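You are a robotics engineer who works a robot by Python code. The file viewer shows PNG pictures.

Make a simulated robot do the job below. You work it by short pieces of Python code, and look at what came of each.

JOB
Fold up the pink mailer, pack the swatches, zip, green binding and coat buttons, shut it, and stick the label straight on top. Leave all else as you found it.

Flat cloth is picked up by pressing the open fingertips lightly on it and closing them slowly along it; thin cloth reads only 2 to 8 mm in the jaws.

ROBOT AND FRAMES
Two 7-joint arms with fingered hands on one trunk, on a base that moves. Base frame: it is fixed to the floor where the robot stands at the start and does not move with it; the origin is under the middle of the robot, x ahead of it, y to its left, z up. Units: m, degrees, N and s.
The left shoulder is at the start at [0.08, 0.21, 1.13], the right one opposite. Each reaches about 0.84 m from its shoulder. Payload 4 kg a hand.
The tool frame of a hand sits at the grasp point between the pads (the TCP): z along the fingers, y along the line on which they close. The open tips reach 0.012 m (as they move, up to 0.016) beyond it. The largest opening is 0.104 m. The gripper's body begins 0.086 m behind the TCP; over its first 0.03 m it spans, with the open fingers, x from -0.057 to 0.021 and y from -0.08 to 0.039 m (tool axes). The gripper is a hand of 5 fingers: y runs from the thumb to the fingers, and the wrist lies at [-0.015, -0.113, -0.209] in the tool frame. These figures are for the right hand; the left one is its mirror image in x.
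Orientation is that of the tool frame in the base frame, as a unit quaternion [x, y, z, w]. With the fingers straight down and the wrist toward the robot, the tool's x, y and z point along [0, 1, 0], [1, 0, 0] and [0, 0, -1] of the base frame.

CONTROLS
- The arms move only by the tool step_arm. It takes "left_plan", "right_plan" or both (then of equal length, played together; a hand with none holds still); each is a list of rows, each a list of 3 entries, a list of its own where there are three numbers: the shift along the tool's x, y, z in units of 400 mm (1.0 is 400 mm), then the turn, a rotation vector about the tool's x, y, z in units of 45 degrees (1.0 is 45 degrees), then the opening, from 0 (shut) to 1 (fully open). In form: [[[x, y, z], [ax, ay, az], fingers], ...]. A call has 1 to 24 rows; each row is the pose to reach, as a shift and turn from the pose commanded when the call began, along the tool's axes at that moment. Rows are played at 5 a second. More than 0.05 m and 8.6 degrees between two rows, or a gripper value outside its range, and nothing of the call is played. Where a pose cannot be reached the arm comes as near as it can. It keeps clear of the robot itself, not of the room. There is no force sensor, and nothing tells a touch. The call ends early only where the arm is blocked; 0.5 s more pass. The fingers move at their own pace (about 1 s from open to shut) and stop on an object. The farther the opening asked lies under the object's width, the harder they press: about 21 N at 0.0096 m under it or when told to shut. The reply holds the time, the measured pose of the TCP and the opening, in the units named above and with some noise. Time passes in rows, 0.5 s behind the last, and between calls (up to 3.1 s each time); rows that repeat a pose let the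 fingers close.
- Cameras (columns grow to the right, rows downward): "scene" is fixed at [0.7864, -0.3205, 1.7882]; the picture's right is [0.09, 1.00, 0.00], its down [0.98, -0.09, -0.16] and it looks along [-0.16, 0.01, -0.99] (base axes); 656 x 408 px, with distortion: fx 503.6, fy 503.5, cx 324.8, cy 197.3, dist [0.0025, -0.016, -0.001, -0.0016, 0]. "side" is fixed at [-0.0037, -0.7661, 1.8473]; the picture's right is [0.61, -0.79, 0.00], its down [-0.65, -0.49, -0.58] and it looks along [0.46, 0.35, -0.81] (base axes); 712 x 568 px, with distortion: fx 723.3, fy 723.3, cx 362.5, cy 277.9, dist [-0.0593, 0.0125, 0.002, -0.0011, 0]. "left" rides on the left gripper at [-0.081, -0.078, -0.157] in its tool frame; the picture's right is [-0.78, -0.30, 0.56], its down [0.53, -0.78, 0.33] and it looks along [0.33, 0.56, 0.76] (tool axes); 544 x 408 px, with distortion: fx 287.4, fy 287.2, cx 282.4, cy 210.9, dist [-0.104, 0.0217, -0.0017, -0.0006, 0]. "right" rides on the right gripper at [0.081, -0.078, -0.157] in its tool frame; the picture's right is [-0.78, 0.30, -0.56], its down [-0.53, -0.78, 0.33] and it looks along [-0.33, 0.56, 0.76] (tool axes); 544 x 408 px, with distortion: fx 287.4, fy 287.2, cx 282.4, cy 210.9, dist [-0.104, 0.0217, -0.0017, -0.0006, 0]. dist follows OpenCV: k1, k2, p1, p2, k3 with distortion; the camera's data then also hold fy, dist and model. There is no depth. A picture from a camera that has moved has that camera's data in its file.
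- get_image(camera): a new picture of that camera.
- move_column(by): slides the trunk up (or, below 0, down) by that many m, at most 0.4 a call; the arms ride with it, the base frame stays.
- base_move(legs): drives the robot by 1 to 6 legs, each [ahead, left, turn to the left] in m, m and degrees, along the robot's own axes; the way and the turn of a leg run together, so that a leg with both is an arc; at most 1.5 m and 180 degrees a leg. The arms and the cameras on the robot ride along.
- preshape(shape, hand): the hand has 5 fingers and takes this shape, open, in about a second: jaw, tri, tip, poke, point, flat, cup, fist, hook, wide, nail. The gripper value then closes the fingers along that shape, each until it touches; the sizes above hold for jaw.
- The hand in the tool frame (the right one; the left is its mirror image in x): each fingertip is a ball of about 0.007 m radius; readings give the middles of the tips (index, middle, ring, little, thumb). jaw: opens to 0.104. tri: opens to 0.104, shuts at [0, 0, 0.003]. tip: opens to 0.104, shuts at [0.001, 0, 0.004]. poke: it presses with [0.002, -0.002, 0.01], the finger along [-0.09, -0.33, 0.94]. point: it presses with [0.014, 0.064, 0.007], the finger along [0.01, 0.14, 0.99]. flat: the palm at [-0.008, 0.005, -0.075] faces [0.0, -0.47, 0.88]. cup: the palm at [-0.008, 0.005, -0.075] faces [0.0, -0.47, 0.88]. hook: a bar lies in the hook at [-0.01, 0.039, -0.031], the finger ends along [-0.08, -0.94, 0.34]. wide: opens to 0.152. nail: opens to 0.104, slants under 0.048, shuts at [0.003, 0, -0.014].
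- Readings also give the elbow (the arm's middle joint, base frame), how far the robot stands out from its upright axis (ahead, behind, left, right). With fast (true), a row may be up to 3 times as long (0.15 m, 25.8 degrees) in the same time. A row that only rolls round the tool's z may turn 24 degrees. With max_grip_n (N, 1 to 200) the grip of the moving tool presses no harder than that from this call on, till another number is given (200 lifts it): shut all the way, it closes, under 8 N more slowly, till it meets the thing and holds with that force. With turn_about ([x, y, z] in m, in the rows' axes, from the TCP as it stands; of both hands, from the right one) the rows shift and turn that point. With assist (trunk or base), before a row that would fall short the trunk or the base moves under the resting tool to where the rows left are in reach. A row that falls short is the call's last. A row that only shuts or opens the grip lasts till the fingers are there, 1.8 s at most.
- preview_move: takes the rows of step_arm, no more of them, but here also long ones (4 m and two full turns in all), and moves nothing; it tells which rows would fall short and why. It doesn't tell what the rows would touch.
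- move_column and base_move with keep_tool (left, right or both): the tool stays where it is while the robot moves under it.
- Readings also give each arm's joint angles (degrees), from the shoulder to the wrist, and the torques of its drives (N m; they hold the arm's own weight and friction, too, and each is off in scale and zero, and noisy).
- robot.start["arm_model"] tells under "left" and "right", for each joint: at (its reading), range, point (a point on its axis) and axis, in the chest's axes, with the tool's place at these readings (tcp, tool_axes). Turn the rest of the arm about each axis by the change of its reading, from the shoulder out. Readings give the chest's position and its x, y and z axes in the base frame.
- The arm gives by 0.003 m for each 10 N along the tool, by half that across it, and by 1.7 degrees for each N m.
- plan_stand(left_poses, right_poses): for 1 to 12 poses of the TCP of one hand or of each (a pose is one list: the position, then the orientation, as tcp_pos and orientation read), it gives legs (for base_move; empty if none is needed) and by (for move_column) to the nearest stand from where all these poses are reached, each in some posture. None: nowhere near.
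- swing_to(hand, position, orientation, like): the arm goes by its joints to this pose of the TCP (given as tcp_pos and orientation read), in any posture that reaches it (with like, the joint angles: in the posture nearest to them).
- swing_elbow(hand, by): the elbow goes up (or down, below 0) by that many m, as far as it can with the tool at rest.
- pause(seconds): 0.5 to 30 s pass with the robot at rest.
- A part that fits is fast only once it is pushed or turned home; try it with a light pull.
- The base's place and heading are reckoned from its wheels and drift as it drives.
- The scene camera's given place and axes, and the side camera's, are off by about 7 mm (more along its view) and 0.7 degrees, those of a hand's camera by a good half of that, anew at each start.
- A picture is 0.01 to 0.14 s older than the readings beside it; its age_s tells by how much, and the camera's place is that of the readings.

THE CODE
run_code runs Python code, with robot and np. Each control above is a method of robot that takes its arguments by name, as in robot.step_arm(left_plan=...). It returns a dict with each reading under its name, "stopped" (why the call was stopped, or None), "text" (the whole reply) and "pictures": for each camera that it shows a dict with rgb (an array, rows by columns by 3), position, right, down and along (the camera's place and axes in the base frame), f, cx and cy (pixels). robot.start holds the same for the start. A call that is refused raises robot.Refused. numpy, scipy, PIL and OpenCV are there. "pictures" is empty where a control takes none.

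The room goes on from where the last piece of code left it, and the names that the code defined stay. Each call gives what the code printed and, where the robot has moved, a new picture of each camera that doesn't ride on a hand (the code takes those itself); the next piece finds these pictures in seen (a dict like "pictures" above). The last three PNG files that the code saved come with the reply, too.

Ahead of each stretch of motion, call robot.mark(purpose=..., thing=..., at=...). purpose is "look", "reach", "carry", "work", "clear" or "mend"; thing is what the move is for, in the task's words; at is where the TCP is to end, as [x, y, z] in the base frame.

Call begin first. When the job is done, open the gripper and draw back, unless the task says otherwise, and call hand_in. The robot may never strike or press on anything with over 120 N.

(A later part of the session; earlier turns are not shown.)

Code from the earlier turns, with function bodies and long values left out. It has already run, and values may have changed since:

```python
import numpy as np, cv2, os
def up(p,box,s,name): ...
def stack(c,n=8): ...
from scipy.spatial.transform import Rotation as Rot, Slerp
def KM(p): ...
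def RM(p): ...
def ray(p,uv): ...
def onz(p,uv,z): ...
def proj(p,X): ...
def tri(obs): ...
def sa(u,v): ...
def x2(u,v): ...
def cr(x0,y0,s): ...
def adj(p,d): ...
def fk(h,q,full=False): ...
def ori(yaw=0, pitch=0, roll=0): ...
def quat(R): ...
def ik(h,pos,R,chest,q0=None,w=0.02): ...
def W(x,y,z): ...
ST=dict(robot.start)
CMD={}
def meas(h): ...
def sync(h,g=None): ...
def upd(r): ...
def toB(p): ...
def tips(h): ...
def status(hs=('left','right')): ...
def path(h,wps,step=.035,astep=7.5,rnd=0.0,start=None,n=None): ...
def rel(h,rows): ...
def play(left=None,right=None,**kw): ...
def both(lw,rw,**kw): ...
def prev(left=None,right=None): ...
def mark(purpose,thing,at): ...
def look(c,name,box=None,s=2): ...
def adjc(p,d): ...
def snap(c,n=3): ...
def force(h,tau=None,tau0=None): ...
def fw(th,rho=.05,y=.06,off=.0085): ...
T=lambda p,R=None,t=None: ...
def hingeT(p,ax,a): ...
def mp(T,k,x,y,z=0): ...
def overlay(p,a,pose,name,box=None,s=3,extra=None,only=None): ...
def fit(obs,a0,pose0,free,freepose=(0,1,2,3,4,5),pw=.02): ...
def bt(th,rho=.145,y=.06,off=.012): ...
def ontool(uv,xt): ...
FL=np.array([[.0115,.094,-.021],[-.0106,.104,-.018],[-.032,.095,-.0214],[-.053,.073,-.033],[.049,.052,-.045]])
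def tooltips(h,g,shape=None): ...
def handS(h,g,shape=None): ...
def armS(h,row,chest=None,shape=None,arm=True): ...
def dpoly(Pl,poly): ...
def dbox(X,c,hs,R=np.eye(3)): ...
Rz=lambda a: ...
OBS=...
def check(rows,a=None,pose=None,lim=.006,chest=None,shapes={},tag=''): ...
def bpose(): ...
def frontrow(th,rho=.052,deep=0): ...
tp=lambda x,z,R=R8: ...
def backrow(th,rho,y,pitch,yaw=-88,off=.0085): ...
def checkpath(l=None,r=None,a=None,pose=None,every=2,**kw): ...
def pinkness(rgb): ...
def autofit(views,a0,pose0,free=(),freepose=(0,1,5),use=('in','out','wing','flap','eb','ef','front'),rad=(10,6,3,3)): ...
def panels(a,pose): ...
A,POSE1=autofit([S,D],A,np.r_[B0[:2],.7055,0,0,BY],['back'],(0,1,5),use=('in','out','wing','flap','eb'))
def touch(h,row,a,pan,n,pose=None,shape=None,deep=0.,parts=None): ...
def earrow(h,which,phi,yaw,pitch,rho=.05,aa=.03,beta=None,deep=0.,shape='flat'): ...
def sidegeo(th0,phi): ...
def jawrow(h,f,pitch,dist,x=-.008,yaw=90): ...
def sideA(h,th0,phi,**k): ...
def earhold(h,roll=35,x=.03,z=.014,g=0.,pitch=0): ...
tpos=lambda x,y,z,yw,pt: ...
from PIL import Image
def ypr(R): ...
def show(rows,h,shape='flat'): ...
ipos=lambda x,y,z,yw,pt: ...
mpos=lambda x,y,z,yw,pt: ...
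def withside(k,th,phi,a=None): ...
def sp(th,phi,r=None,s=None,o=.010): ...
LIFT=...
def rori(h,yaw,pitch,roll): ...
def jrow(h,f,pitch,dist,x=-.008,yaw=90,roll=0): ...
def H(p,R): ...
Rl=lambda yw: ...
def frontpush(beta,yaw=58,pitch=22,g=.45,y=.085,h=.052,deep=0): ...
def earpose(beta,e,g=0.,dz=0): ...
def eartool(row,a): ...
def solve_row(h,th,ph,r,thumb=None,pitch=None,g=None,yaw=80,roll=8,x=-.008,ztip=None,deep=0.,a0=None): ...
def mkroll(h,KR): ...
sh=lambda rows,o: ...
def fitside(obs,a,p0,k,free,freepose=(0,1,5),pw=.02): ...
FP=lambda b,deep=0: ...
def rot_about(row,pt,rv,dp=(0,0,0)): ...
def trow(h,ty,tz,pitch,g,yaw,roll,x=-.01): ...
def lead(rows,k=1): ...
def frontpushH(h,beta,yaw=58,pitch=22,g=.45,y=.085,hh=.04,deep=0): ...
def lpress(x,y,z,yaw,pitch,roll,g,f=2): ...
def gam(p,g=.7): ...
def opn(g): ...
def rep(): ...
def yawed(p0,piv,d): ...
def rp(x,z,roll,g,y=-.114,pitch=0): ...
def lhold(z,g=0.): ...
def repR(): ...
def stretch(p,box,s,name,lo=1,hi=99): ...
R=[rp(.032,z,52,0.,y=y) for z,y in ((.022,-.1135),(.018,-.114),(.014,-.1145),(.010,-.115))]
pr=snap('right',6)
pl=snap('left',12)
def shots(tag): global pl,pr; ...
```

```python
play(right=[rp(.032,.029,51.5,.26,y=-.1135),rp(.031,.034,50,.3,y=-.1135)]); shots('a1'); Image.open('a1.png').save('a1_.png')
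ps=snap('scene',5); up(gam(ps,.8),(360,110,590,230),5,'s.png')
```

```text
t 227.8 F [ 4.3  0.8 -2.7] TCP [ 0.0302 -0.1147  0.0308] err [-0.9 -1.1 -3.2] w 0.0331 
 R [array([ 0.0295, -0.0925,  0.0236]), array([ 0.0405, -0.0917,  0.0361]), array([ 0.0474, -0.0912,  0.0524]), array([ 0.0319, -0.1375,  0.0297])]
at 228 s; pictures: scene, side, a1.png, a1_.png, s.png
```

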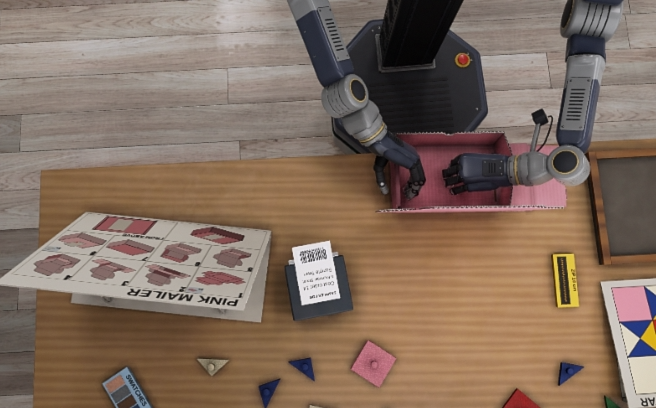

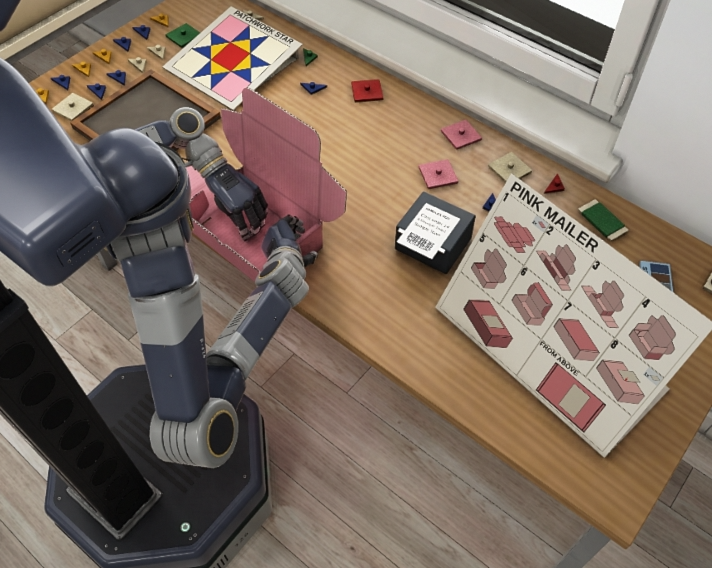

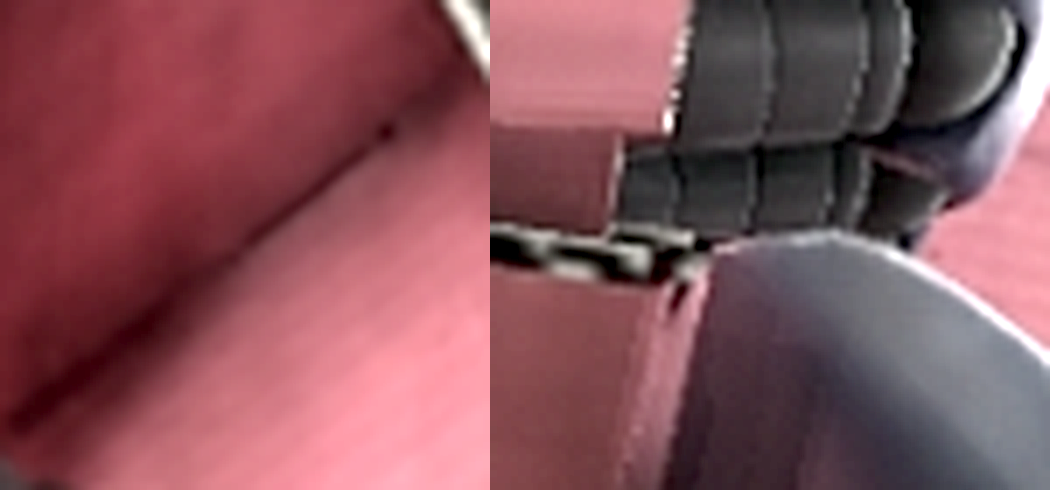

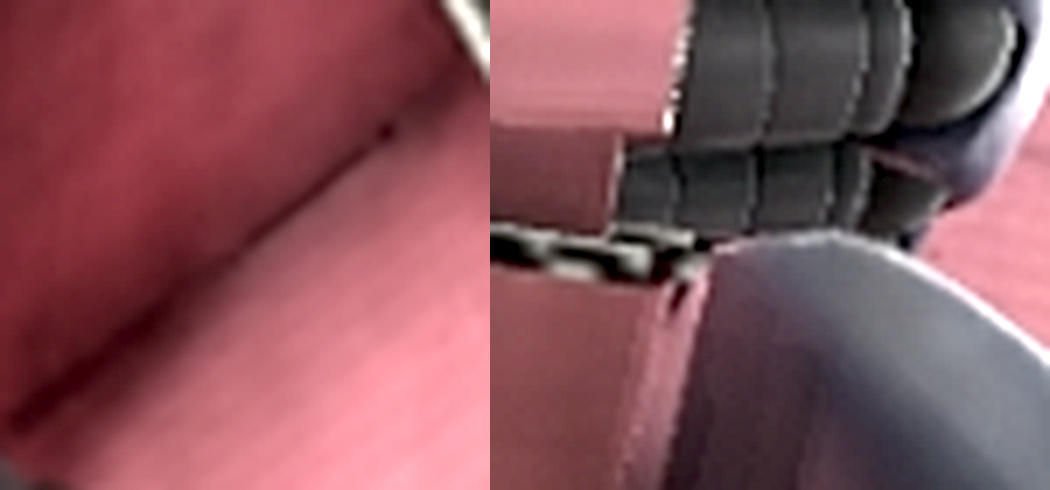

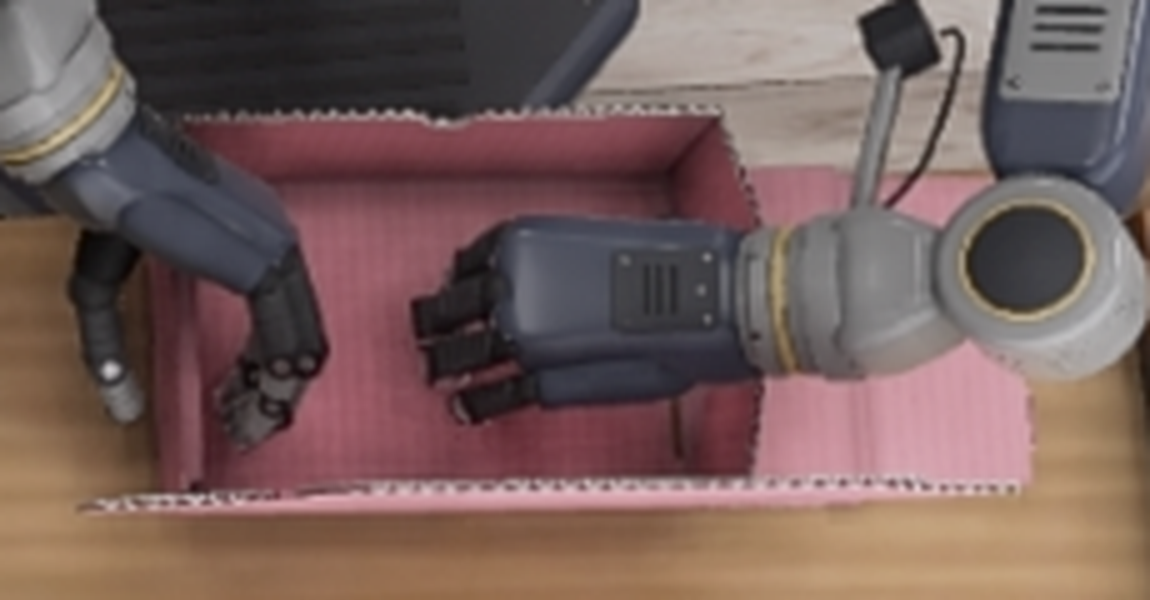

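```python
c=cr(360,110,5)
A.update(outR=90,ribR=78,inR=102,front=85,back=85.5,efL=76,ebL=80)
obs=[(ps,c(680,460),('base',.0545,.1094)),(ps,c(720,112),('front',-.145,.1133,-.0014)),(ps,c(835,168),('outL',-.0755,.187)),(ps,c(160,507),('outR',.0755,-.117,-.0028)),(ps,c(675,172),('base',-.076,.1133))]
a,p1=fit(obs,A,bpose(),['front'],(0,1,5),pw=.05)
overlay(ps,a,p1,'s.png',(360,110,590,230),5)
B0=p1[:3].copy();BY=float(p1[5])
def edgeB(y):
    t=OBS['table'];n=t[2][:,0];d=n@t[0]-t[1][0];return (d-n@W(0,y,0))/(n@Rz(BY)[:,0])
print([round(edgeB(y),4) for y in (-.117,0,.117,.245)])
def lm(x,y,z,yw,pt,f=1):
    R=ori(BY-yw,pt);return [W(x,y,z)-R@(FL[f]*[-1,1,1]),R,1.]
RRh=rori('right',90,18,0)
def rhold(z,x=-.005,y=-.04,g=0.): return [W(x,y,z),RRh,g]
pre=lm(-.125,.255,.01,50,25)
lw=[(W(-.01,.015,.10),None,0.),(W(-.09,.16,.13),ori(BY-70,20),.5),pre]
rw=[(W(.022,-.1135,.10),rori('right',90,3,36),.3),(W(-.003,-.05,.10),rori('right',90,16,4),0.),rhold(.018)]
L,R=both(lw,rw,rnd=.8,step=.032)
print(len(L));checkpath(L,R,A,bpose(),lim=.005,every=1)
```

```text
{'front': np.float64(86.6)} [ 0.593  -0.0419  0.7048  0.      0.     -4.8223] res [0.  1.1 0.6 1.2 0.8]
[np.float64(-0.0542), np.float64(-0.0597), np.float64(-0.0653), np.float64(-0.0714)]
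17
0 hands middle-middle 41
1 hands middle-middle 42
2 hands middle-middle 48
3 hands middle-middle 65
4 hands middle-middle 89
5 hands middle-middle 112
6 hands middle-middle 135
7 hands middle-middle 157
8 hands middle-middle 177
9 hands middle-middle 193
10 hands middle-index 210
11 hands middle-index 229
12 hands middle-index 247
13 hands middle-index 266
14 hands indexTip-index 284
15 left IK [  47.   -9.   23.   82.   52. -112. -125.] 0.0 0.0 | hands indexTip-index 302
16 left IK [  54.   -5.   23.   74.   47. -113. -131.] 0.0 0.0 | r/ribR:thumb+5 | r/inR:thumb+4 | hands indexTip-index 319
at 228 s; pictures: s.png
```

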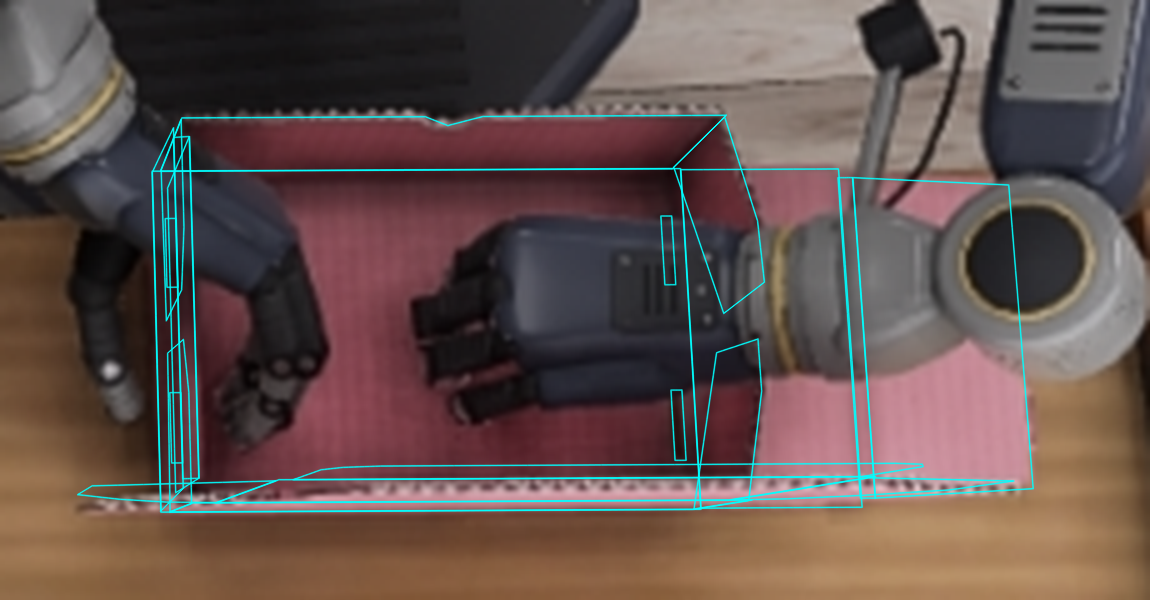

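```python
Bsave=B0.copy(); B0=W(-.027,0,0)
print([round(edgeB(y),4) for y in (-.117,0,.117,.245)])
def lmr(x,y,z,yw,pt,ro=0,f=1):
    R=rori('left',yw,pt,ro);return [W(x,y,z)-R@(FL[f]*[-1,1,1]),R,1.]
q=np.array(ST['left_joint angles'])
for ro,dy in ((0,0),(0,-10),(6,0)):
    print('roll',ro,'dyaw',dy)
    for (th,ph,r,s,x,yw,pt) in [(0,0,.052,None,-.09,50,25),(0,0,.052,None,-.06,50,25)]+LIFT[:6]:
        yz=sp(th,ph,r,s); row=lmr(x,yz[0],yz[1] if th else -.016,yw+dy,pt,ro)
        i=ik('left',row[0],row[1],np.array(ST['chest position']),[30,-5,0,85,50,-100,-110]);print('  ',th,i[0],i[1:3],end=' ')
        check({'left':row},withside('L',th,ph),bpose(),shapes={'left':'flat'},lim=.004)
B0=Bsave
```

```text
[np.float64(-0.0272), np.float64(-0.0327), np.float64(-0.0383), np.float64(-0.0444)]
roll 0 dyaw 0
   0 [  49.   -5.   25.   69.   48. -108. -133.] (np.float64(0.0), np.float64(0.0))  
   0 [  48.   -4.   21.   68.   51. -104. -129.] (np.float64(0.0), np.float64(0.0))  l/table:littleTip-4,ringTip-3,little+3 | l/inL:middle+3
   10 [  46.   -6.   20.   78.   53. -107. -122.] (np.float64(0.0), np.float64(0.0))  l/inL:middle-0,middleTip+0
   25 [  43.  -10.   17.   94.   54. -109. -110.] (np.float64(0.0), np.float64(0.0))  l/inL:indexTip-1,middleTip+0,middle+4
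   42 [  39.  -11.   10.  109.   51. -109.  -97.] (np.float64(0.0), np.float64(0.0))  l/inL:indexTip-4,middleTip+0
   57 [  33.  -11.    2.  115.   46. -107.  -86.] (np.float64(0.0), np.float64(0.0))  l/inL:indexTip-1,middleTip+0
   68 [  30.   -7.   -1.  110.   43. -105.  -88.] (np.float64(0.0), np.float64(0.0))  l/inL:middleTip+0,indexTip+1
   80 [  28.   -6.   -3.  103.   40. -100.  -91.] (np.float64(0.0), np.float64(0.0))  l/efL:indexTip+1 | l/outL:middleTip+0,indexTip+0 | l/ribL:indexTip+3
roll 0 dyaw -10
   0 [  48.  -13.   27.   74.   56. -101. -130.] (np.float64(0.0), np.float64(0.0))  
   0 [  47.  -12.   22.   74.   58.  -97. -126.] (np.float64(0.0), np.float64(0.0))  l/table:ringTip+1 | l/inL:middle+3
   10 [  47.  -15.   21.   84.   60. -100. -119.] (np.float64(0.0), np.float64(0.0))  l/inL:middle-1,middleTip+0,indexTip+4
   25 [  45.  -18.   17.  100.   58. -101. -108.] (np.float64(0.0), np.float64(0.0))  l/inL:indexTip-4,middleTip+0,middle+3
   42 [  41.  -20.    9.  114.   52. -101.  -94.] (np.float64(0.0), np.float64(0.0))  l/inL:indexTip-8,index-1,middleTip+0
   57 [ 36. -20.   0. 121.  45. -99. -83.] (np.float64(0.0), np.float64(0.0))  l/inL:indexTip-5,middleTip+0
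   68 [ 33. -16.  -2. 116.  42. -97. -83.] (np.float64(0.0), np.float64(0.0))  l/inL:indexTip-3,middleTip+0
   80 [ 30. -14.  -4. 110.  39. -93. -85.] (np.float64(0.0), np.float64(0.0))  l/efL:indexTip-4 | l/outL:indexTip-4,middleTip+0,index+3 | l/ribL:indexTip+1,index+3
roll 6 dyaw 0
   0 [  51.   -4.   26.   64.   49. -108. -140.] (np.float64(0.0), np.float64(0.0))  
   0 [  49.   -2.   21.   63.   53. -104. -136.] (np.float64(0.0), np.float64(0.0))  l/table:littleTip-4,ringTip-3,little+3 | l/inL:middle+4
   10 [  47.   -6.   21.   74.   56. -107. -129.] (np.float64(0.0), np.float64(0.0))  l/inL:middleTip+0,middle+1
   25 [  44.  -10.   18.   91.   58. -107. -117.] (np.float64(0.0), np.float64(0.0))  l/inL:indexTip-0,middleTip+0
   42 [  40.  -13.   11.  107.   55. -106. -104.] (np.float64(0.0), np.float64(0.0))  l/inL:indexTip-3,middleTip+0
   57 [  34.  -14.    3.  115.   49. -102.  -94.] (np.float64(0.0), np.float64(0.0))  l/inL:indexTip-2,middleTip+0
   68 [  32.  -11.    0.  110.   46. -100.  -95.] (np.float64(0.0), np.float64(0.0))  l/inL:indexTip-0,middleTip+0
   80 [ 29.  -9.  -2. 104.  42. -96. -97.] (np.float64(0.0), np.float64(0.0))  l/efL:indexTip+1 | l/outL:middleTip+0,indexTip+1
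at 228 s; pictures: none, as the robot has not moved
```

```python
RRh=rori('right',90,10,0)
def rhold(z,x=-.002,y=-.03,g=0.): return [W(x,y,z),RRh,g]
pre=lmr(-.145,.25,.012,42,25)
lw=[(W(-.01,.02,.10),None,0.),(W(-.10,.17,.125),ori(BY-68,20),.5),pre]
rw=[(W(.022,-.1135,.10),rori('right',90,2,36),.3),(W(-.002,-.04,.10),rori('right',90,9,4),0.),rhold(.018)]
L=path('left',lw,rnd=.8,step=.034); R=lead(path('right',rw,rnd=.8,step=.032,astep=7))+[rhold(.010),rhold(.005)]
print(len(L),len(R))
checkpath(L,R,A,bpose(),lim=.005,every=2)
mark('reach','pink mailer: hold its floor, left side wall',rhold(.005)[0])
play(L,R)
mark('work','pink mailer: draw it to the table edge',rhold(.005,-.031)[0])
play(right=path('right',[rhold(.005,-.031)],n=4)); status()
ps=snap('scene',5); up(gam(ps,.8),(360,100,590,220),5,'s.png'); pr=look('right','r.png'); pl=look('left','l.png')
```

```text
16 12
0 hands middle-middle 45
2 hands middle-middle 49
4 hands middle-middle 78
6 hands middle-index 116
8 hands middle-index 165
10 r/table:thumbTip+1,indexTip+3,middleTip+3 | r/base:thumbTip-1,indexTip+0,middleTip+0,ringTip+4 | hands middle-index 203
12 r/table:thumbTip-4,indexTip-2,middleTip-2,ringTip+2 | r/base:thumbTip-6,indexTip-5,middleTip-5,ringTip-1 | hands forearm-forearm 231
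14 r/table:thumbTip-4,indexTip-2,middleTip-2,ringTip+2 | r/base:thumbTip-6,indexTip-5,middleTip-5,ringTip-1 | hands forearm-forearm 230
15 r/table:thumbTip-4,indexTip-2,middleTip-2,ringTip+2 | r/base:thumbTip-6,indexTip-5,middleTip-5,ringTip-1 | hands forearm-forearm 232
t 230.9 stopped None chest [0.2095, -0.0014, 1.1785]
left tcp [0.5111 0.1203 0.8247] B [-0.0952  0.1547  0.1199] err mm [ 108.6 -155.   168.2] ang [  4.1   2.3 -27.6] w 0.0474
   q [36.3, -11.7, -9.4, 115.6, 57.7, -107.5, -84.3] tau [-0.26, 1.82, -0.47, 5.31, 1.1, 0.08, 0.04] elbow [0.2243, 0.1656, 0.8882]
right tcp [ 0.5587 -0.0819  0.7857] B [-0.0308 -0.0427  0.0809] err mm [ -0.8 -12.7  75.9] ang [-1.4 -3.7  0. ] w 0.0
   q [-92.8, -22.1, 79.0, 105.8, 62.8, -78.5, -68.4] tau [-0.39, -0.9, 2.85, 5.39, 0.76, 0.31, 0.11] elbow [0.2759, -0.329, 0.9045]
at 231 s; pictures: scene, side, s.png, r.png, l.png
```

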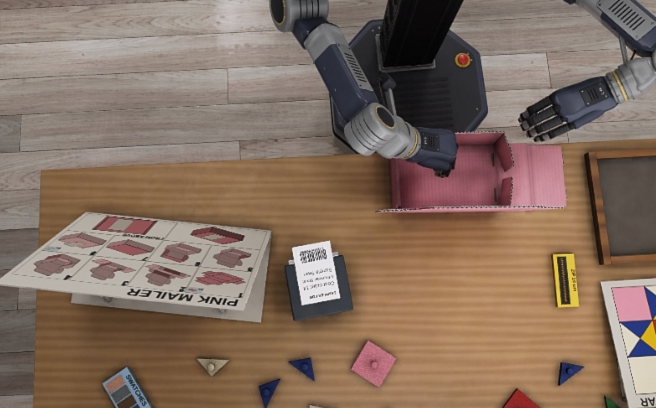

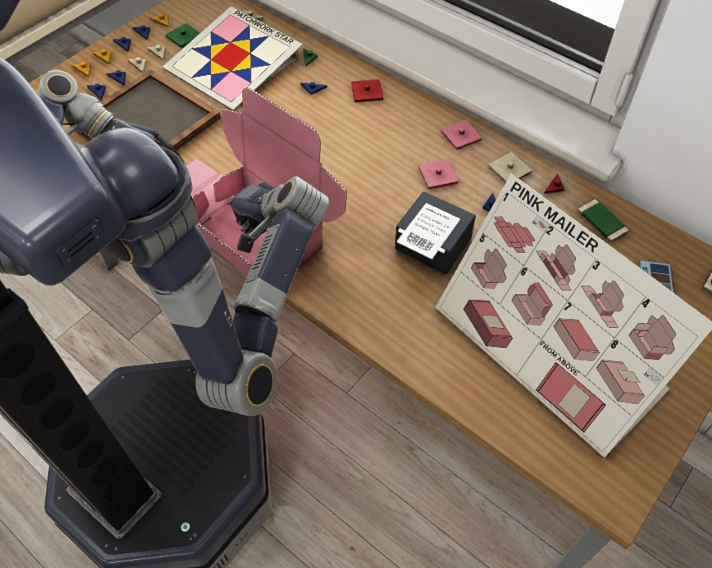

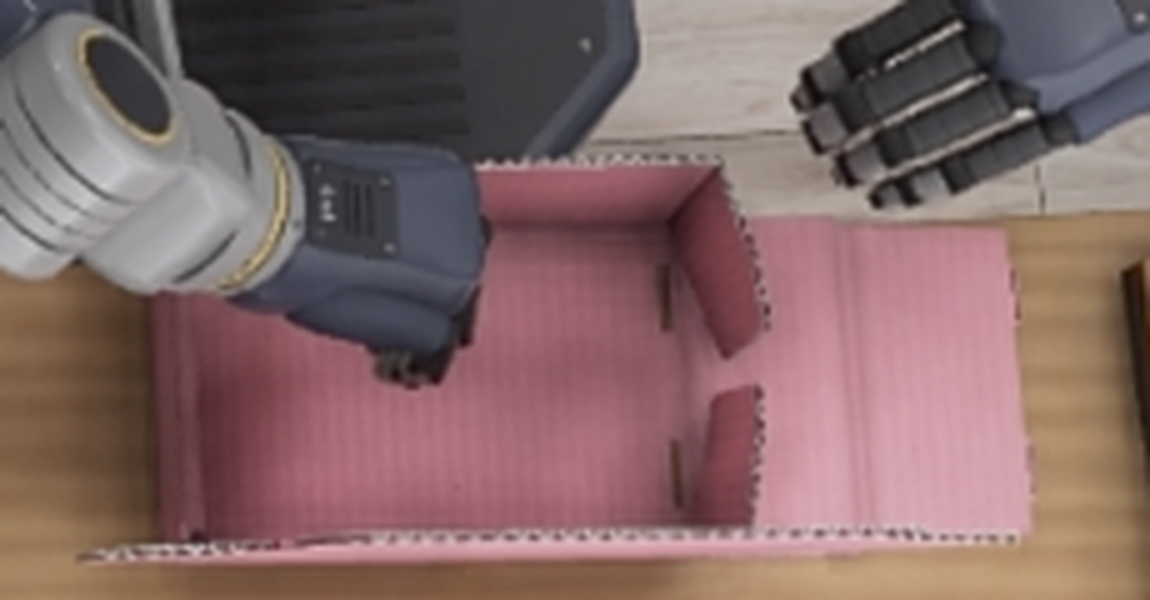

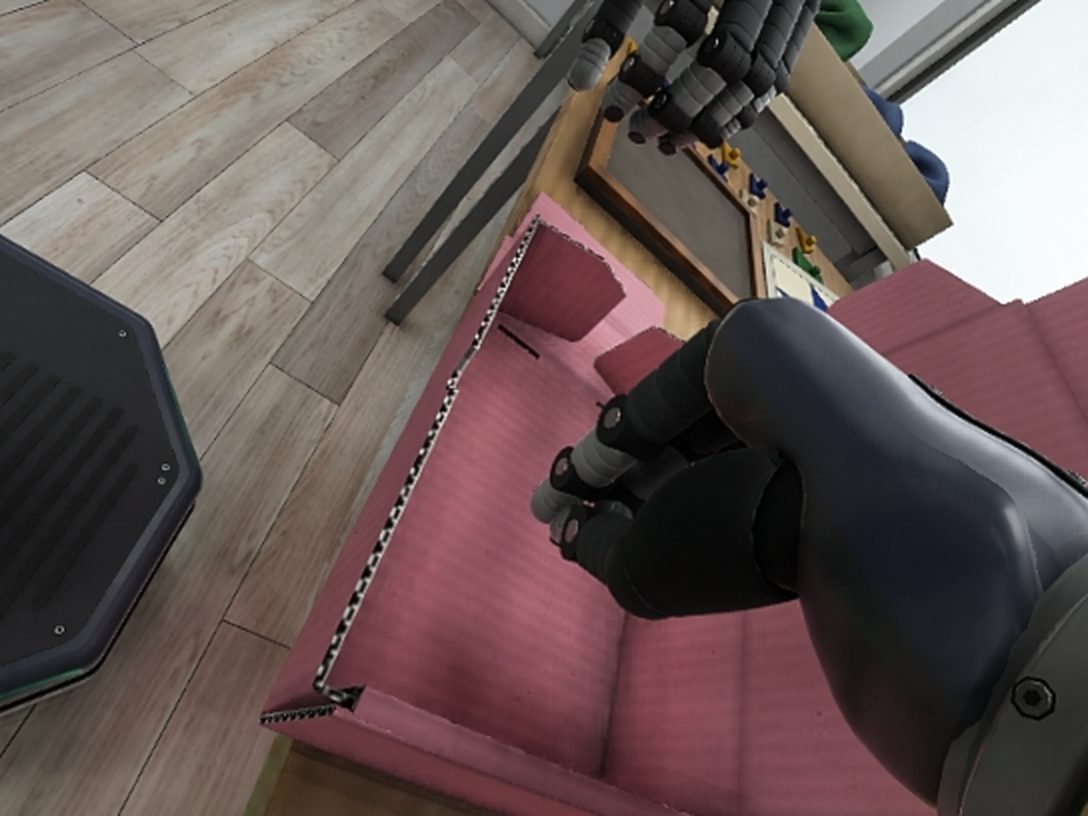

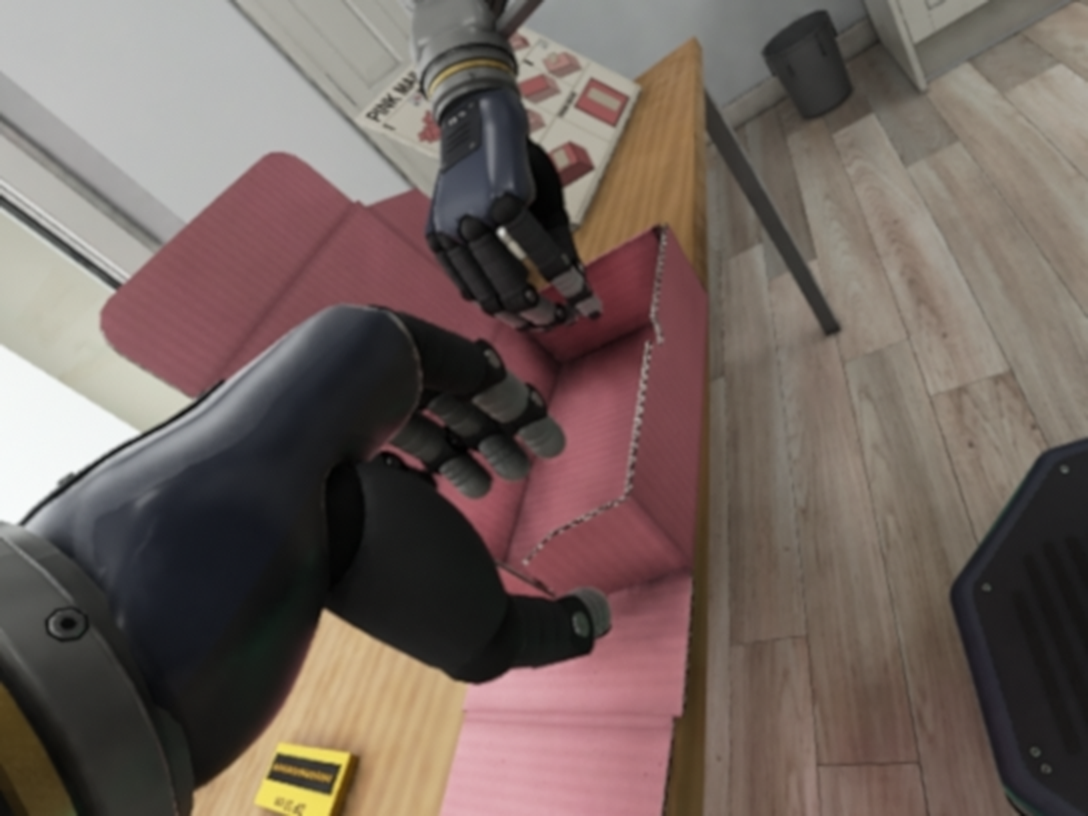

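```python
print(ST['text'])
def play(left=None,right=None,tol=.02,**kw):
    rows={h:list(r) for h,r in (('left',left),('right',right)) if r}
    N=max(len(r) for r in rows.values())
    for h in rows: rows[h]+= [rows[h][-1]]*(N-len(rows[h]))
    for i in range(0,N,24):
        old=set(ST); r=robot.step_arm(**{h+'_plan':rel(h,rows[h][i:i+24]) for h in rows},**kw); upd(r)
        for h in rows: CMD[h]=list(rows[h][i:i+24][-1])
        extra=[l for l in r['text'].split('\n') if not l.startswith(('t:','left_','right_','trunk travel','robot x','stands out','chest ','left joints allow','right joints allow'))]
        if extra: print('NOTE',extra)
        bad=[h for h in rows if np.linalg.norm(meas(h)[0]-CMD[h][0])>tol or np.degrees(Rot.from_matrix(meas(h)[1]@CMD[h][1].T).magnitude())>7]
        if r['stopped'] or bad:
            for h in rows: sync(h,ST[h+'_grip_width']/.104 if rows[h][0][2]!=rows[h][-1][2] else None)
            raise RuntimeError(f"ended short: {r['stopped']} {bad}")
    return True
sync('left',.455);sync('right',0.)
print(ypr(CMD['left'][1]),ypr(CMD['right'][1]))
R=path('right',[(W(-.002,-.03,.07),RRh,0.),rhold(.018)],rnd=.5,step=.03)+[rhold(.010),rhold(.005)]
L=path('left',[pre],step=.034)
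prev(L,R)
```

```text
t: 230.9
left_tcp_pos: [0.5111, 0.1203, 0.8247]
left_orientation: [0.975, 0.133, 0.024, 0.175]
left_grip_width: 0.0474
left_shape: jaw
left_fingertips: [[-0.0059, 0.0315, 0.004], [0.0111, 0.0317, 0.0039], [0.0268, 0.0316, 0.0005], [0.0421, 0.0341, -0.0127], [0.0004, -0.0321, 0.0025]]
left_joint angles: [36.3, -11.7, -9.4, 115.6, 57.7, -107.5, -84.3]
left_joint torques: [-0.26, 1.82, -0.47, 5.31, 1.1, 0.08, 0.04]
left_elbow: [0.2243, 0.1656, 0.8882]
right_tcp_pos: [0.5587, -0.0819, 0.7857]
right_orientation: [0.039, 0.996, 0.076, 0.036]
right_grip_width: 0.0
right_shape: jaw
right_fingertips: [[0.0086, 0.0028, 0.004], [-0.0113, 0.0013, 0.0031], [-0.0278, 0.0036, 0.0003], [-0.0431, 0.0045, -0.0115], [-0.0011, -0.0007, 0.001]]
right_joint angles: [-92.8, -22.1, 79.0, 105.8, 62.8, -78.5, -68.4]
right_joint torques: [-0.39, -0.9, 2.85, 5.39, 0.76, 0.31, 0.11]
right_elbow: [0.2759, -0.329, 0.9045]
right joints allow a turn about the tool's z of: [150.0, -10.0]
trunk travel left (down, up): [-0.554, 0.286]
robot x, y, heading: [0.2085, -0.0016, -0.2]
stands out: [0.408, 0.27, 0.353, 0.394]
chest position: [0.2095, -0.0014, 1.1785]
chest axes: [[1.0, -0.001, -0.001], [0.001, 1.0, 0.0003], [0.001, -0.0003, 1.0]]
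[-70.  20.   0.] [90.  9. -4.]
left every row is in reach
left fingertips at the last pose, as now bent (base frame): [[0.419, 0.254, 0.668], [0.432, 0.265, 0.668], [0.442, 0.278, 0.671], [0.451, 0.29, 0.684], [0.384, 0.3, 0.642]]
right every row is in reach
right fingertips at the last pose, as now bent (base frame): [[0.58, -0.067, 0.707], [0.6, -0.07, 0.708], [0.616, -0.069, 0.712], [0.631, -0.072, 0.724], [0.589, -0.072, 0.71]]
at 231 s; pictures: scene, side
```

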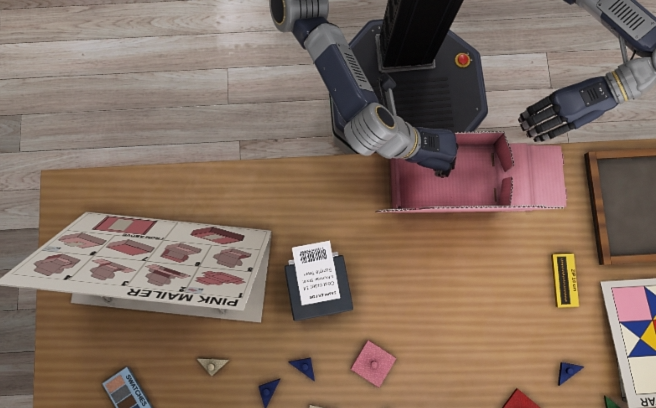

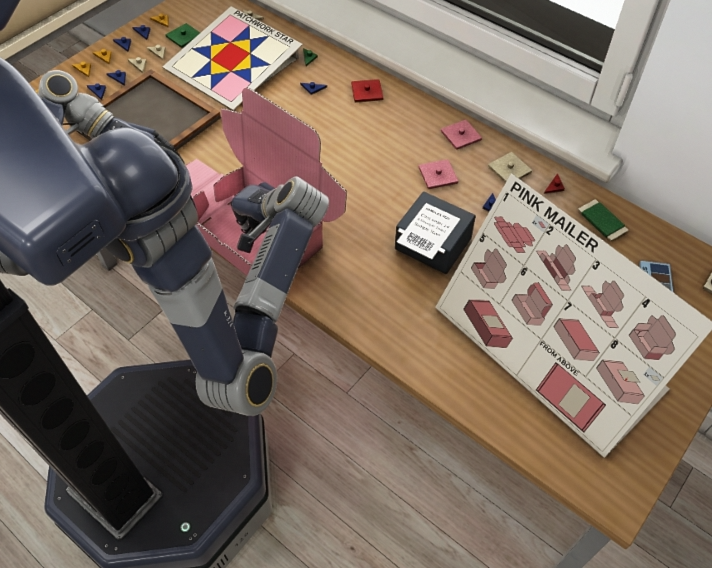

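```python
def rhold(z,x=-.002,y=-.03,g=0.05): return [W(x,y,z),RRh,g]
R=path('right',[(W(-.002,-.03,.065),RRh,0.05),rhold(.018)],rnd=.5,step=.03)+[rhold(.010),rhold(.005),rhold(.005)]+[rhold(.005,x) for x in (-.008,-.016,-.024,-.031)]
L=path('left',[pre],n=len(R))
mark('work','pink mailer: draw it to the table edge',rhold(.005,-.031)[0])
play(L,R); status()
ps=snap('scene',5); up(gam(ps,.8),(360,100,590,220),5,'s.png'); pr=look('right','r.png'); pl=look('left','l.png')
```

```text
NOTE ['right hand out of reach, approached as far as the arm can: row 2 (row 2: joint 1 at its end (1 is at the shoulder); short by 0.022 m and 1.0 degrees)']
Traceback (most recent call last):
  File "code164", line 5, in <module>
    play(L,R); status()
    ~~~~^^^^^
  File "code163", line 14, in play
    raise RuntimeError(f"ended short: {r['stopped']} {bad}")
RuntimeError: ended short: None ['left', 'right']
at 232 s; pictures: scene, side
```

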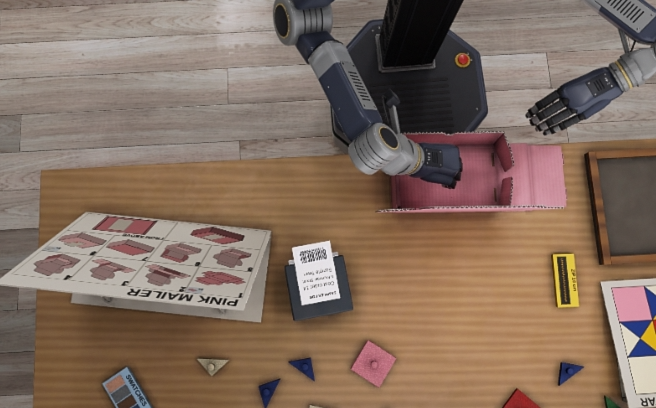

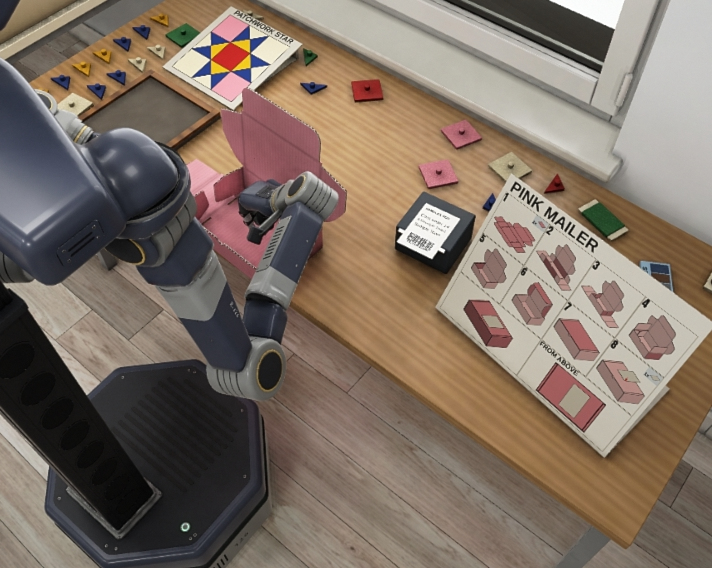

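```python
status()
ch=np.array(ST['chest position'])
for q0 in ([-100,-15,85,100,55,-80,-70],[-70,0,70,95,40,-90,-80],[-40,5,55,90,40,-95,-90],[-15,10,35,85,50,-85,-90]):
    print(ik('right',*meas('right'),ch,q0), ik('right',*rhold(.005,-.031)[:2],ch,q0))
```

```text
t 232.4 stopped None chest [0.2098, -0.0013, 1.1785]
left tcp [0.4889 0.1553 0.7927] B [-0.1203  0.1878  0.0879] err mm [0. 0. 0.] ang [0. 0. 0.] w 0.0578
   q [40.5, -17.0, -1.1, 112.5, 57.9, -108.4, -95.4] tau [-0.26, 1.04, -0.49, 5.58, 1.14, -0.19, 0.09] elbow [0.2092, 0.1413, 0.8978]
right tcp [ 0.5791 -0.0735  0.772 ] B [-0.0111 -0.0327  0.0672] err mm [0. 0. 0.] ang [0. 0. 0.] w 0.0051
   q [-106.5, -21.8, 91.0, 98.0, 64.8, -78.3, -68.5] tau [0.05, -2.11, 3.11, 5.35, 0.83, 0.26, 0.03] elbow [0.3025, -0.3236, 0.8987]
(array([-106.,  -22.,   90.,   98.,   65.,  -77.,  -68.]), np.float64(1.0), np.float64(0.5), array([ 0.3 , -0.33,  0.9 ])) (array([-92., -15.,  78.,  90.,  61., -75., -79.]), np.float64(0.0), np.float64(0.0), array([ 0.27, -0.29,  0.89]))
(array([ -60.,   10.,   69.,   98.,   38., -101.,  -87.]), np.float64(0.0), np.float64(0.0), array([ 0.29, -0.16,  0.88])) (array([-70.,  -3.,  68.,  90.,  50., -85., -86.]), np.float64(0.0), np.float64(0.0), array([ 0.26, -0.23,  0.88]))
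(array([-45.,   6.,  51.,  98.,  43., -99., -83.]), np.float64(0.0), np.float64(0.0), array([ 0.29, -0.19,  0.88])) (array([-47.,  -2.,  47.,  90.,  48., -86., -87.]), np.float64(0.0), np.float64(0.0), array([ 0.26, -0.22,  0.88]))
(array([-23.,   5.,  27.,  98.,  45., -97., -81.]), np.float64(0.0), np.float64(0.0), array([ 0.29, -0.2 ,  0.88])) (array([-24.,  -1.,  25.,  90.,  47., -87., -88.]), np.float64(0.0), np.float64(0.0), array([ 0.26, -0.21,  0.88]))
at 232 s; pictures: none, as the robot has not moved
```

```python
mark('mend','pink mailer: hold its floor (free the shoulder joint)',meas('right')[0])
upd(robot.swing_elbow(hand='right',by=-.02)); print([l for l in ST['text'].split('\n') if not l.startswith(('left_','right_','chest','t:'))]); sync('right',.05); sync('left',.556); status()
R=path('right',[(W(-.002,-.03,.04),RRh,0.05),rhold(.018)],rnd=.5,step=.03)+[rhold(.010),rhold(.005),rhold(.005)]+[rhold(.005,x) for x in (-.008,-.016,-.024,-.031)]
L=path('left',[pre],n=len(R))
prev(L,R)
```

```text
['trunk travel left (down, up): [-0.554, 0.286]', 'robot x, y, heading: [0.2085, -0.0016, -0.2]', 'stands out: [0.432, 0.27, 0.388, 0.389]']
t 232.9 stopped None chest [0.2098, -0.0013, 1.1785]
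left tcp [0.4889 0.1553 0.7927] B [-0.1203  0.1878  0.0879] err mm [0. 0. 0.] ang [0. 0. 0.] w 0.0578
   q [40.5, -17.0, -1.1, 112.5, 57.9, -108.4, -95.4] tau [-0.31, 0.96, -0.46, 5.33, 1.11, -0.15, 0.04] elbow [0.2092, 0.1413, 0.8978]
right tcp [ 0.5791 -0.0735  0.772 ] B [-0.0111 -0.0327  0.0672] err mm [0. 0. 0.] ang [0. 0. 0.] w 0.0051
   q [-106.6, -21.8, 91.0, 98.0, 64.8, -78.3, -68.5] tau [0.1, -2.14, 2.94, 5.45, 0.78, 0.26, 0.07] elbow [0.3025, -0.3236, 0.8987]
left every row is in reach
left fingertips at the last pose, as now bent (base frame): [[0.423, 0.246, 0.668], [0.435, 0.258, 0.668], [0.446, 0.27, 0.672], [0.455, 0.282, 0.684], [0.381, 0.299, 0.638]]
right right hand would fall short: row 1, 2, 3, 4, 5 (row 1: joint 1 at its end (1 is at the shoulder); short by 0.021 m and 0.0 degrees; another posture of the arm reaches the last pose; with assist the robot looks for a place from which the rows are in reach)
right fingertips at the last pose, as now bent (base frame): [[0.555, -0.058, 0.707], [0.572, -0.06, 0.707], [0.589, -0.062, 0.711], [0.603, -0.063, 0.724], [0.56, -0.078, 0.705]]
at 233 s; pictures: scene, side
```

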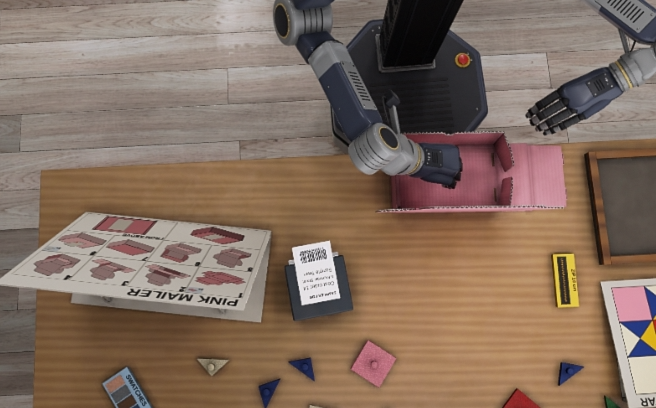

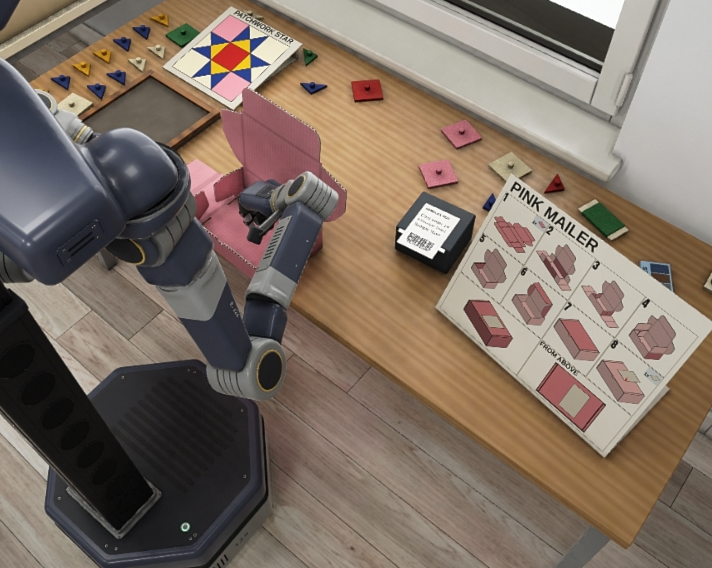

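```python
q0=np.array(ST['right_joint angles'])
for tgt in ([-.015,-.035,.075],[-.02,-.035,.10]):
  for ql in ([-40,5,45,95,45,-95,-85],[-25,5,30,95,45,-95,-85],[-55,10,62,95,40,-98,-85]):
    q1=ik('right',W(*tgt),RRh,ch,ql)[0]; print(tgt,q1)
    for s in (.25,.5,.75):
        p,Rm=fk('right',q0+(q1-q0)*s); print('   ',toB(p+ch).round(3),ypr(Rm),end=' ');check({'right':[p+ch,Rm,.05]},A,bpose(),lim=.02)
```

```text
[-0.015, -0.035, 0.075] [ -39.    6.   45.   99.   44. -100.  -82.]
    [-0.045 -0.04   0.045] [90.  9.  3.]  
    [-0.057 -0.033  0.043] [90. 10.  5.]  r/front:indexTip+10,index+10,thumb+14,thumbTip+15
    [-0.045 -0.026  0.055] [90. 11.  3.]  
[-0.015, -0.035, 0.075] [-25.   5.  30.  99.  45. -99. -80.]
    [-0.052 -0.041  0.041] [89.  9.  4.]  r/front:indexTip+14,index+15,thumb+19,thumbTip+20 | r/ribR:thumb+20 | r/inR:thumb+19
    [-0.066 -0.03   0.039] [89. 11.  6.]  r/front:indexTip+0,index+2,thumb+5,thumbTip+6
    [-0.05  -0.023  0.053] [89. 11.  5.]  r/front:indexTip+18,index+19
[-0.015, -0.035, 0.075] [ -54.    8.   63.   99.   40. -102.  -84.]
    [-0.036 -0.042  0.049] [90.  9.  2.]  
    [-0.045 -0.04   0.045] [90.  9.  3.]  
    [-0.037 -0.037  0.053] [90.  9.  2.]  
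[-0.02, -0.035, 0.1] [ -39.    7.   45.  103.   44. -104.  -78.]
    [-0.048 -0.037  0.051] [90.  9.  4.]  r/front:indexTip+19,index+19
    [-0.062 -0.029  0.055] [90. 11.  5.]  r/front:indexTip+6,index+7,thumb+11,thumbTip+11
    [-0.05  -0.023  0.073] [90. 11.  4.]  r/front:indexTip+19
[-0.02, -0.035, 0.1] [ -25.    6.   30.  103.   46. -103.  -77.]
    [-0.056 -0.037  0.048] [90. 10.  5.]  r/front:indexTip+11,index+12,thumb+16,thumbTip+17
    [-0.07  -0.025  0.053] [90. 11.  7.]  r/front:indexTip-3,index-2,thumbTip+2,thumb+3
    [-0.055 -0.019  0.074] [91. 12.  5.]  r/front:indexTip+15,thumbTip+20
[-0.02, -0.035, 0.1] [ -54.   10.   62.  103.   40. -106.  -81.]
    [-0.041 -0.037  0.054] [90.  9.  2.]  
    [-0.051 -0.03   0.058] [91. 10.  3.]  r/front:indexTip+16,index+17
    [-0.043 -0.026  0.074] [91. 10.  2.]
at 233 s; pictures: none, as the robot has not moved
```

```python
tg=W(0.0,-.03,.07); q1=ik('right',tg,RRh,ch,[-48,6,55,97,42,-99,-84])[0]
for s in (.3,.5,.7):
    p,Rm=fk('right',q0+(q1-q0)*s); print('   ',toB(p+ch).round(3),end=' ');check({'right':[p+ch,Rm,.05]},A,bpose(),lim=.02)
mark('mend','pink mailer: hold its floor (free the shoulder joint)',tg)
upd(robot.swing_to(hand='right',position=tg.tolist(),orientation=Rot.from_matrix(RRh).as_quat().tolist(),like=[float(v) for v in q1]))
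CMD['right']=[tg,RRh,.05]; status(['right'])
R=path('right',[rhold(.018)],step=.03)+[rhold(.010),rhold(.005),rhold(.005)]+[rhold(.005,x) for x in (-.008,-.016,-.024,-.031)]
L=path('left',[pre],n=len(R))
prev(L,R)
```

```text
[-0.045 -0.037  0.039]  
    [-0.05  -0.029  0.036]  r/front:indexTip+16,index+17
    [-0.04  -0.021  0.044]  
t 235.6 stopped None chest [0.2098, -0.001, 1.1789]
right tcp [ 0.5902 -0.0724  0.774 ] B [-0.0002 -0.0306  0.0692] err mm [-0.2 -0.6 -0.8] ang [-0.  -0.1 -0.1] w 0.0051
   q [-44.7, 9.8, 52.8, 95.6, 40.1, -100.9, -84.5] tau [0.47, 4.78, -0.65, 5.1, 0.81, -0.07, 0.13] elbow [0.3059, -0.1708, 0.8826]
left every row is in reach
left fingertips at the last pose, as now bent (base frame): [[0.423, 0.246, 0.668], [0.435, 0.258, 0.668], [0.446, 0.27, 0.672], [0.455, 0.282, 0.684], [0.381, 0.299, 0.638]]
right every row is in reach
right fingertips at the last pose, as now bent (base frame): [[0.554, -0.058, 0.708], [0.571, -0.06, 0.708], [0.588, -0.062, 0.712], [0.602, -0.063, 0.724], [0.559, -0.078, 0.705]]
at 236 s; pictures: scene, side
```

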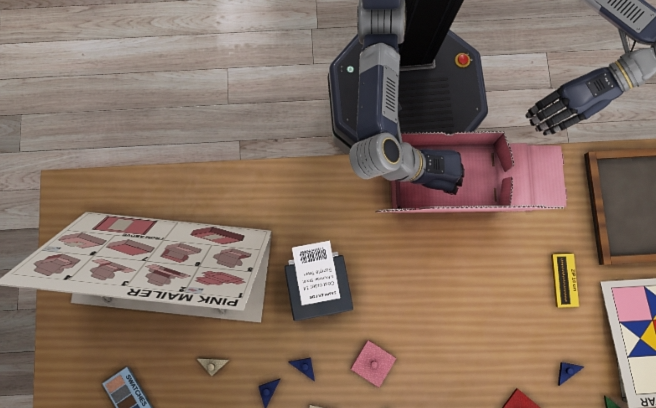

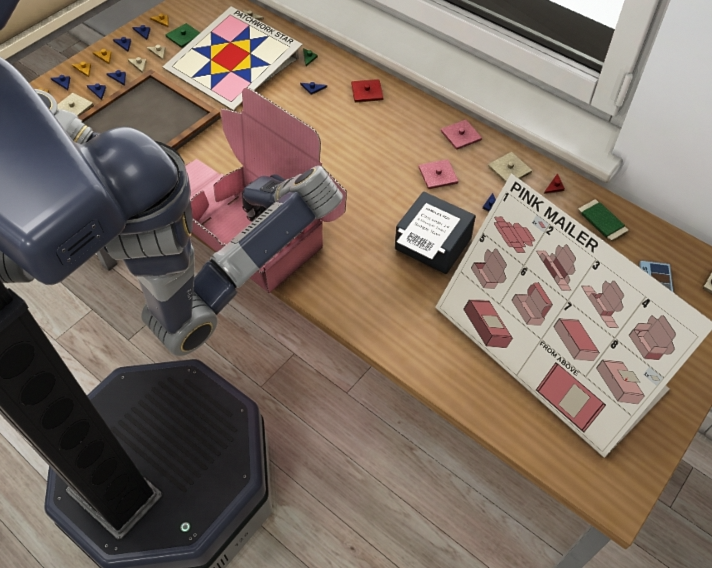

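```python
mark('work','pink mailer: draw it to the table edge',rhold(.005,-.031)[0])
play(L,R); status()
ps=snap('scene',5); up(gam(ps,.8),(360,100,590,220),5,'s.png'); pr=look('right','r.png'); pl=look('left','l.png')
```

```text
t 237.8 stopped None chest [0.209, -0.0005, 1.179]
left tcp [0.4024 0.2769 0.6561] B [-0.2167  0.3017 -0.0487] err mm [-0.1  1.6 -0.4] ang [0.3 0.3 0.1] w 0.102
   q [52.6, -12.2, 29.3, 79.1, 52.3, -110.7, -130.6] tau [-0.43, 1.76, 0.22, 4.4, 0.9, -0.8, 0.07] elbow [0.2474, 0.142, 0.8888]
right tcp [ 0.5639 -0.0675  0.7169] B [-0.0268 -0.028   0.0121] err mm [4.4 1.7 7.1] ang [ 0.2 -0.6 -0.1] w 0.0039
   q [-48.9, -1.8, 48.9, 91.6, 48.4, -86.3, -86.8] tau [-0.3, -1.43, -0.84, 1.32, -0.47, -1.14, 0.14] elbow [0.2617, -0.2175, 0.8788]
at 238 s; pictures: scene, side, s.png, r.png, l.png
```

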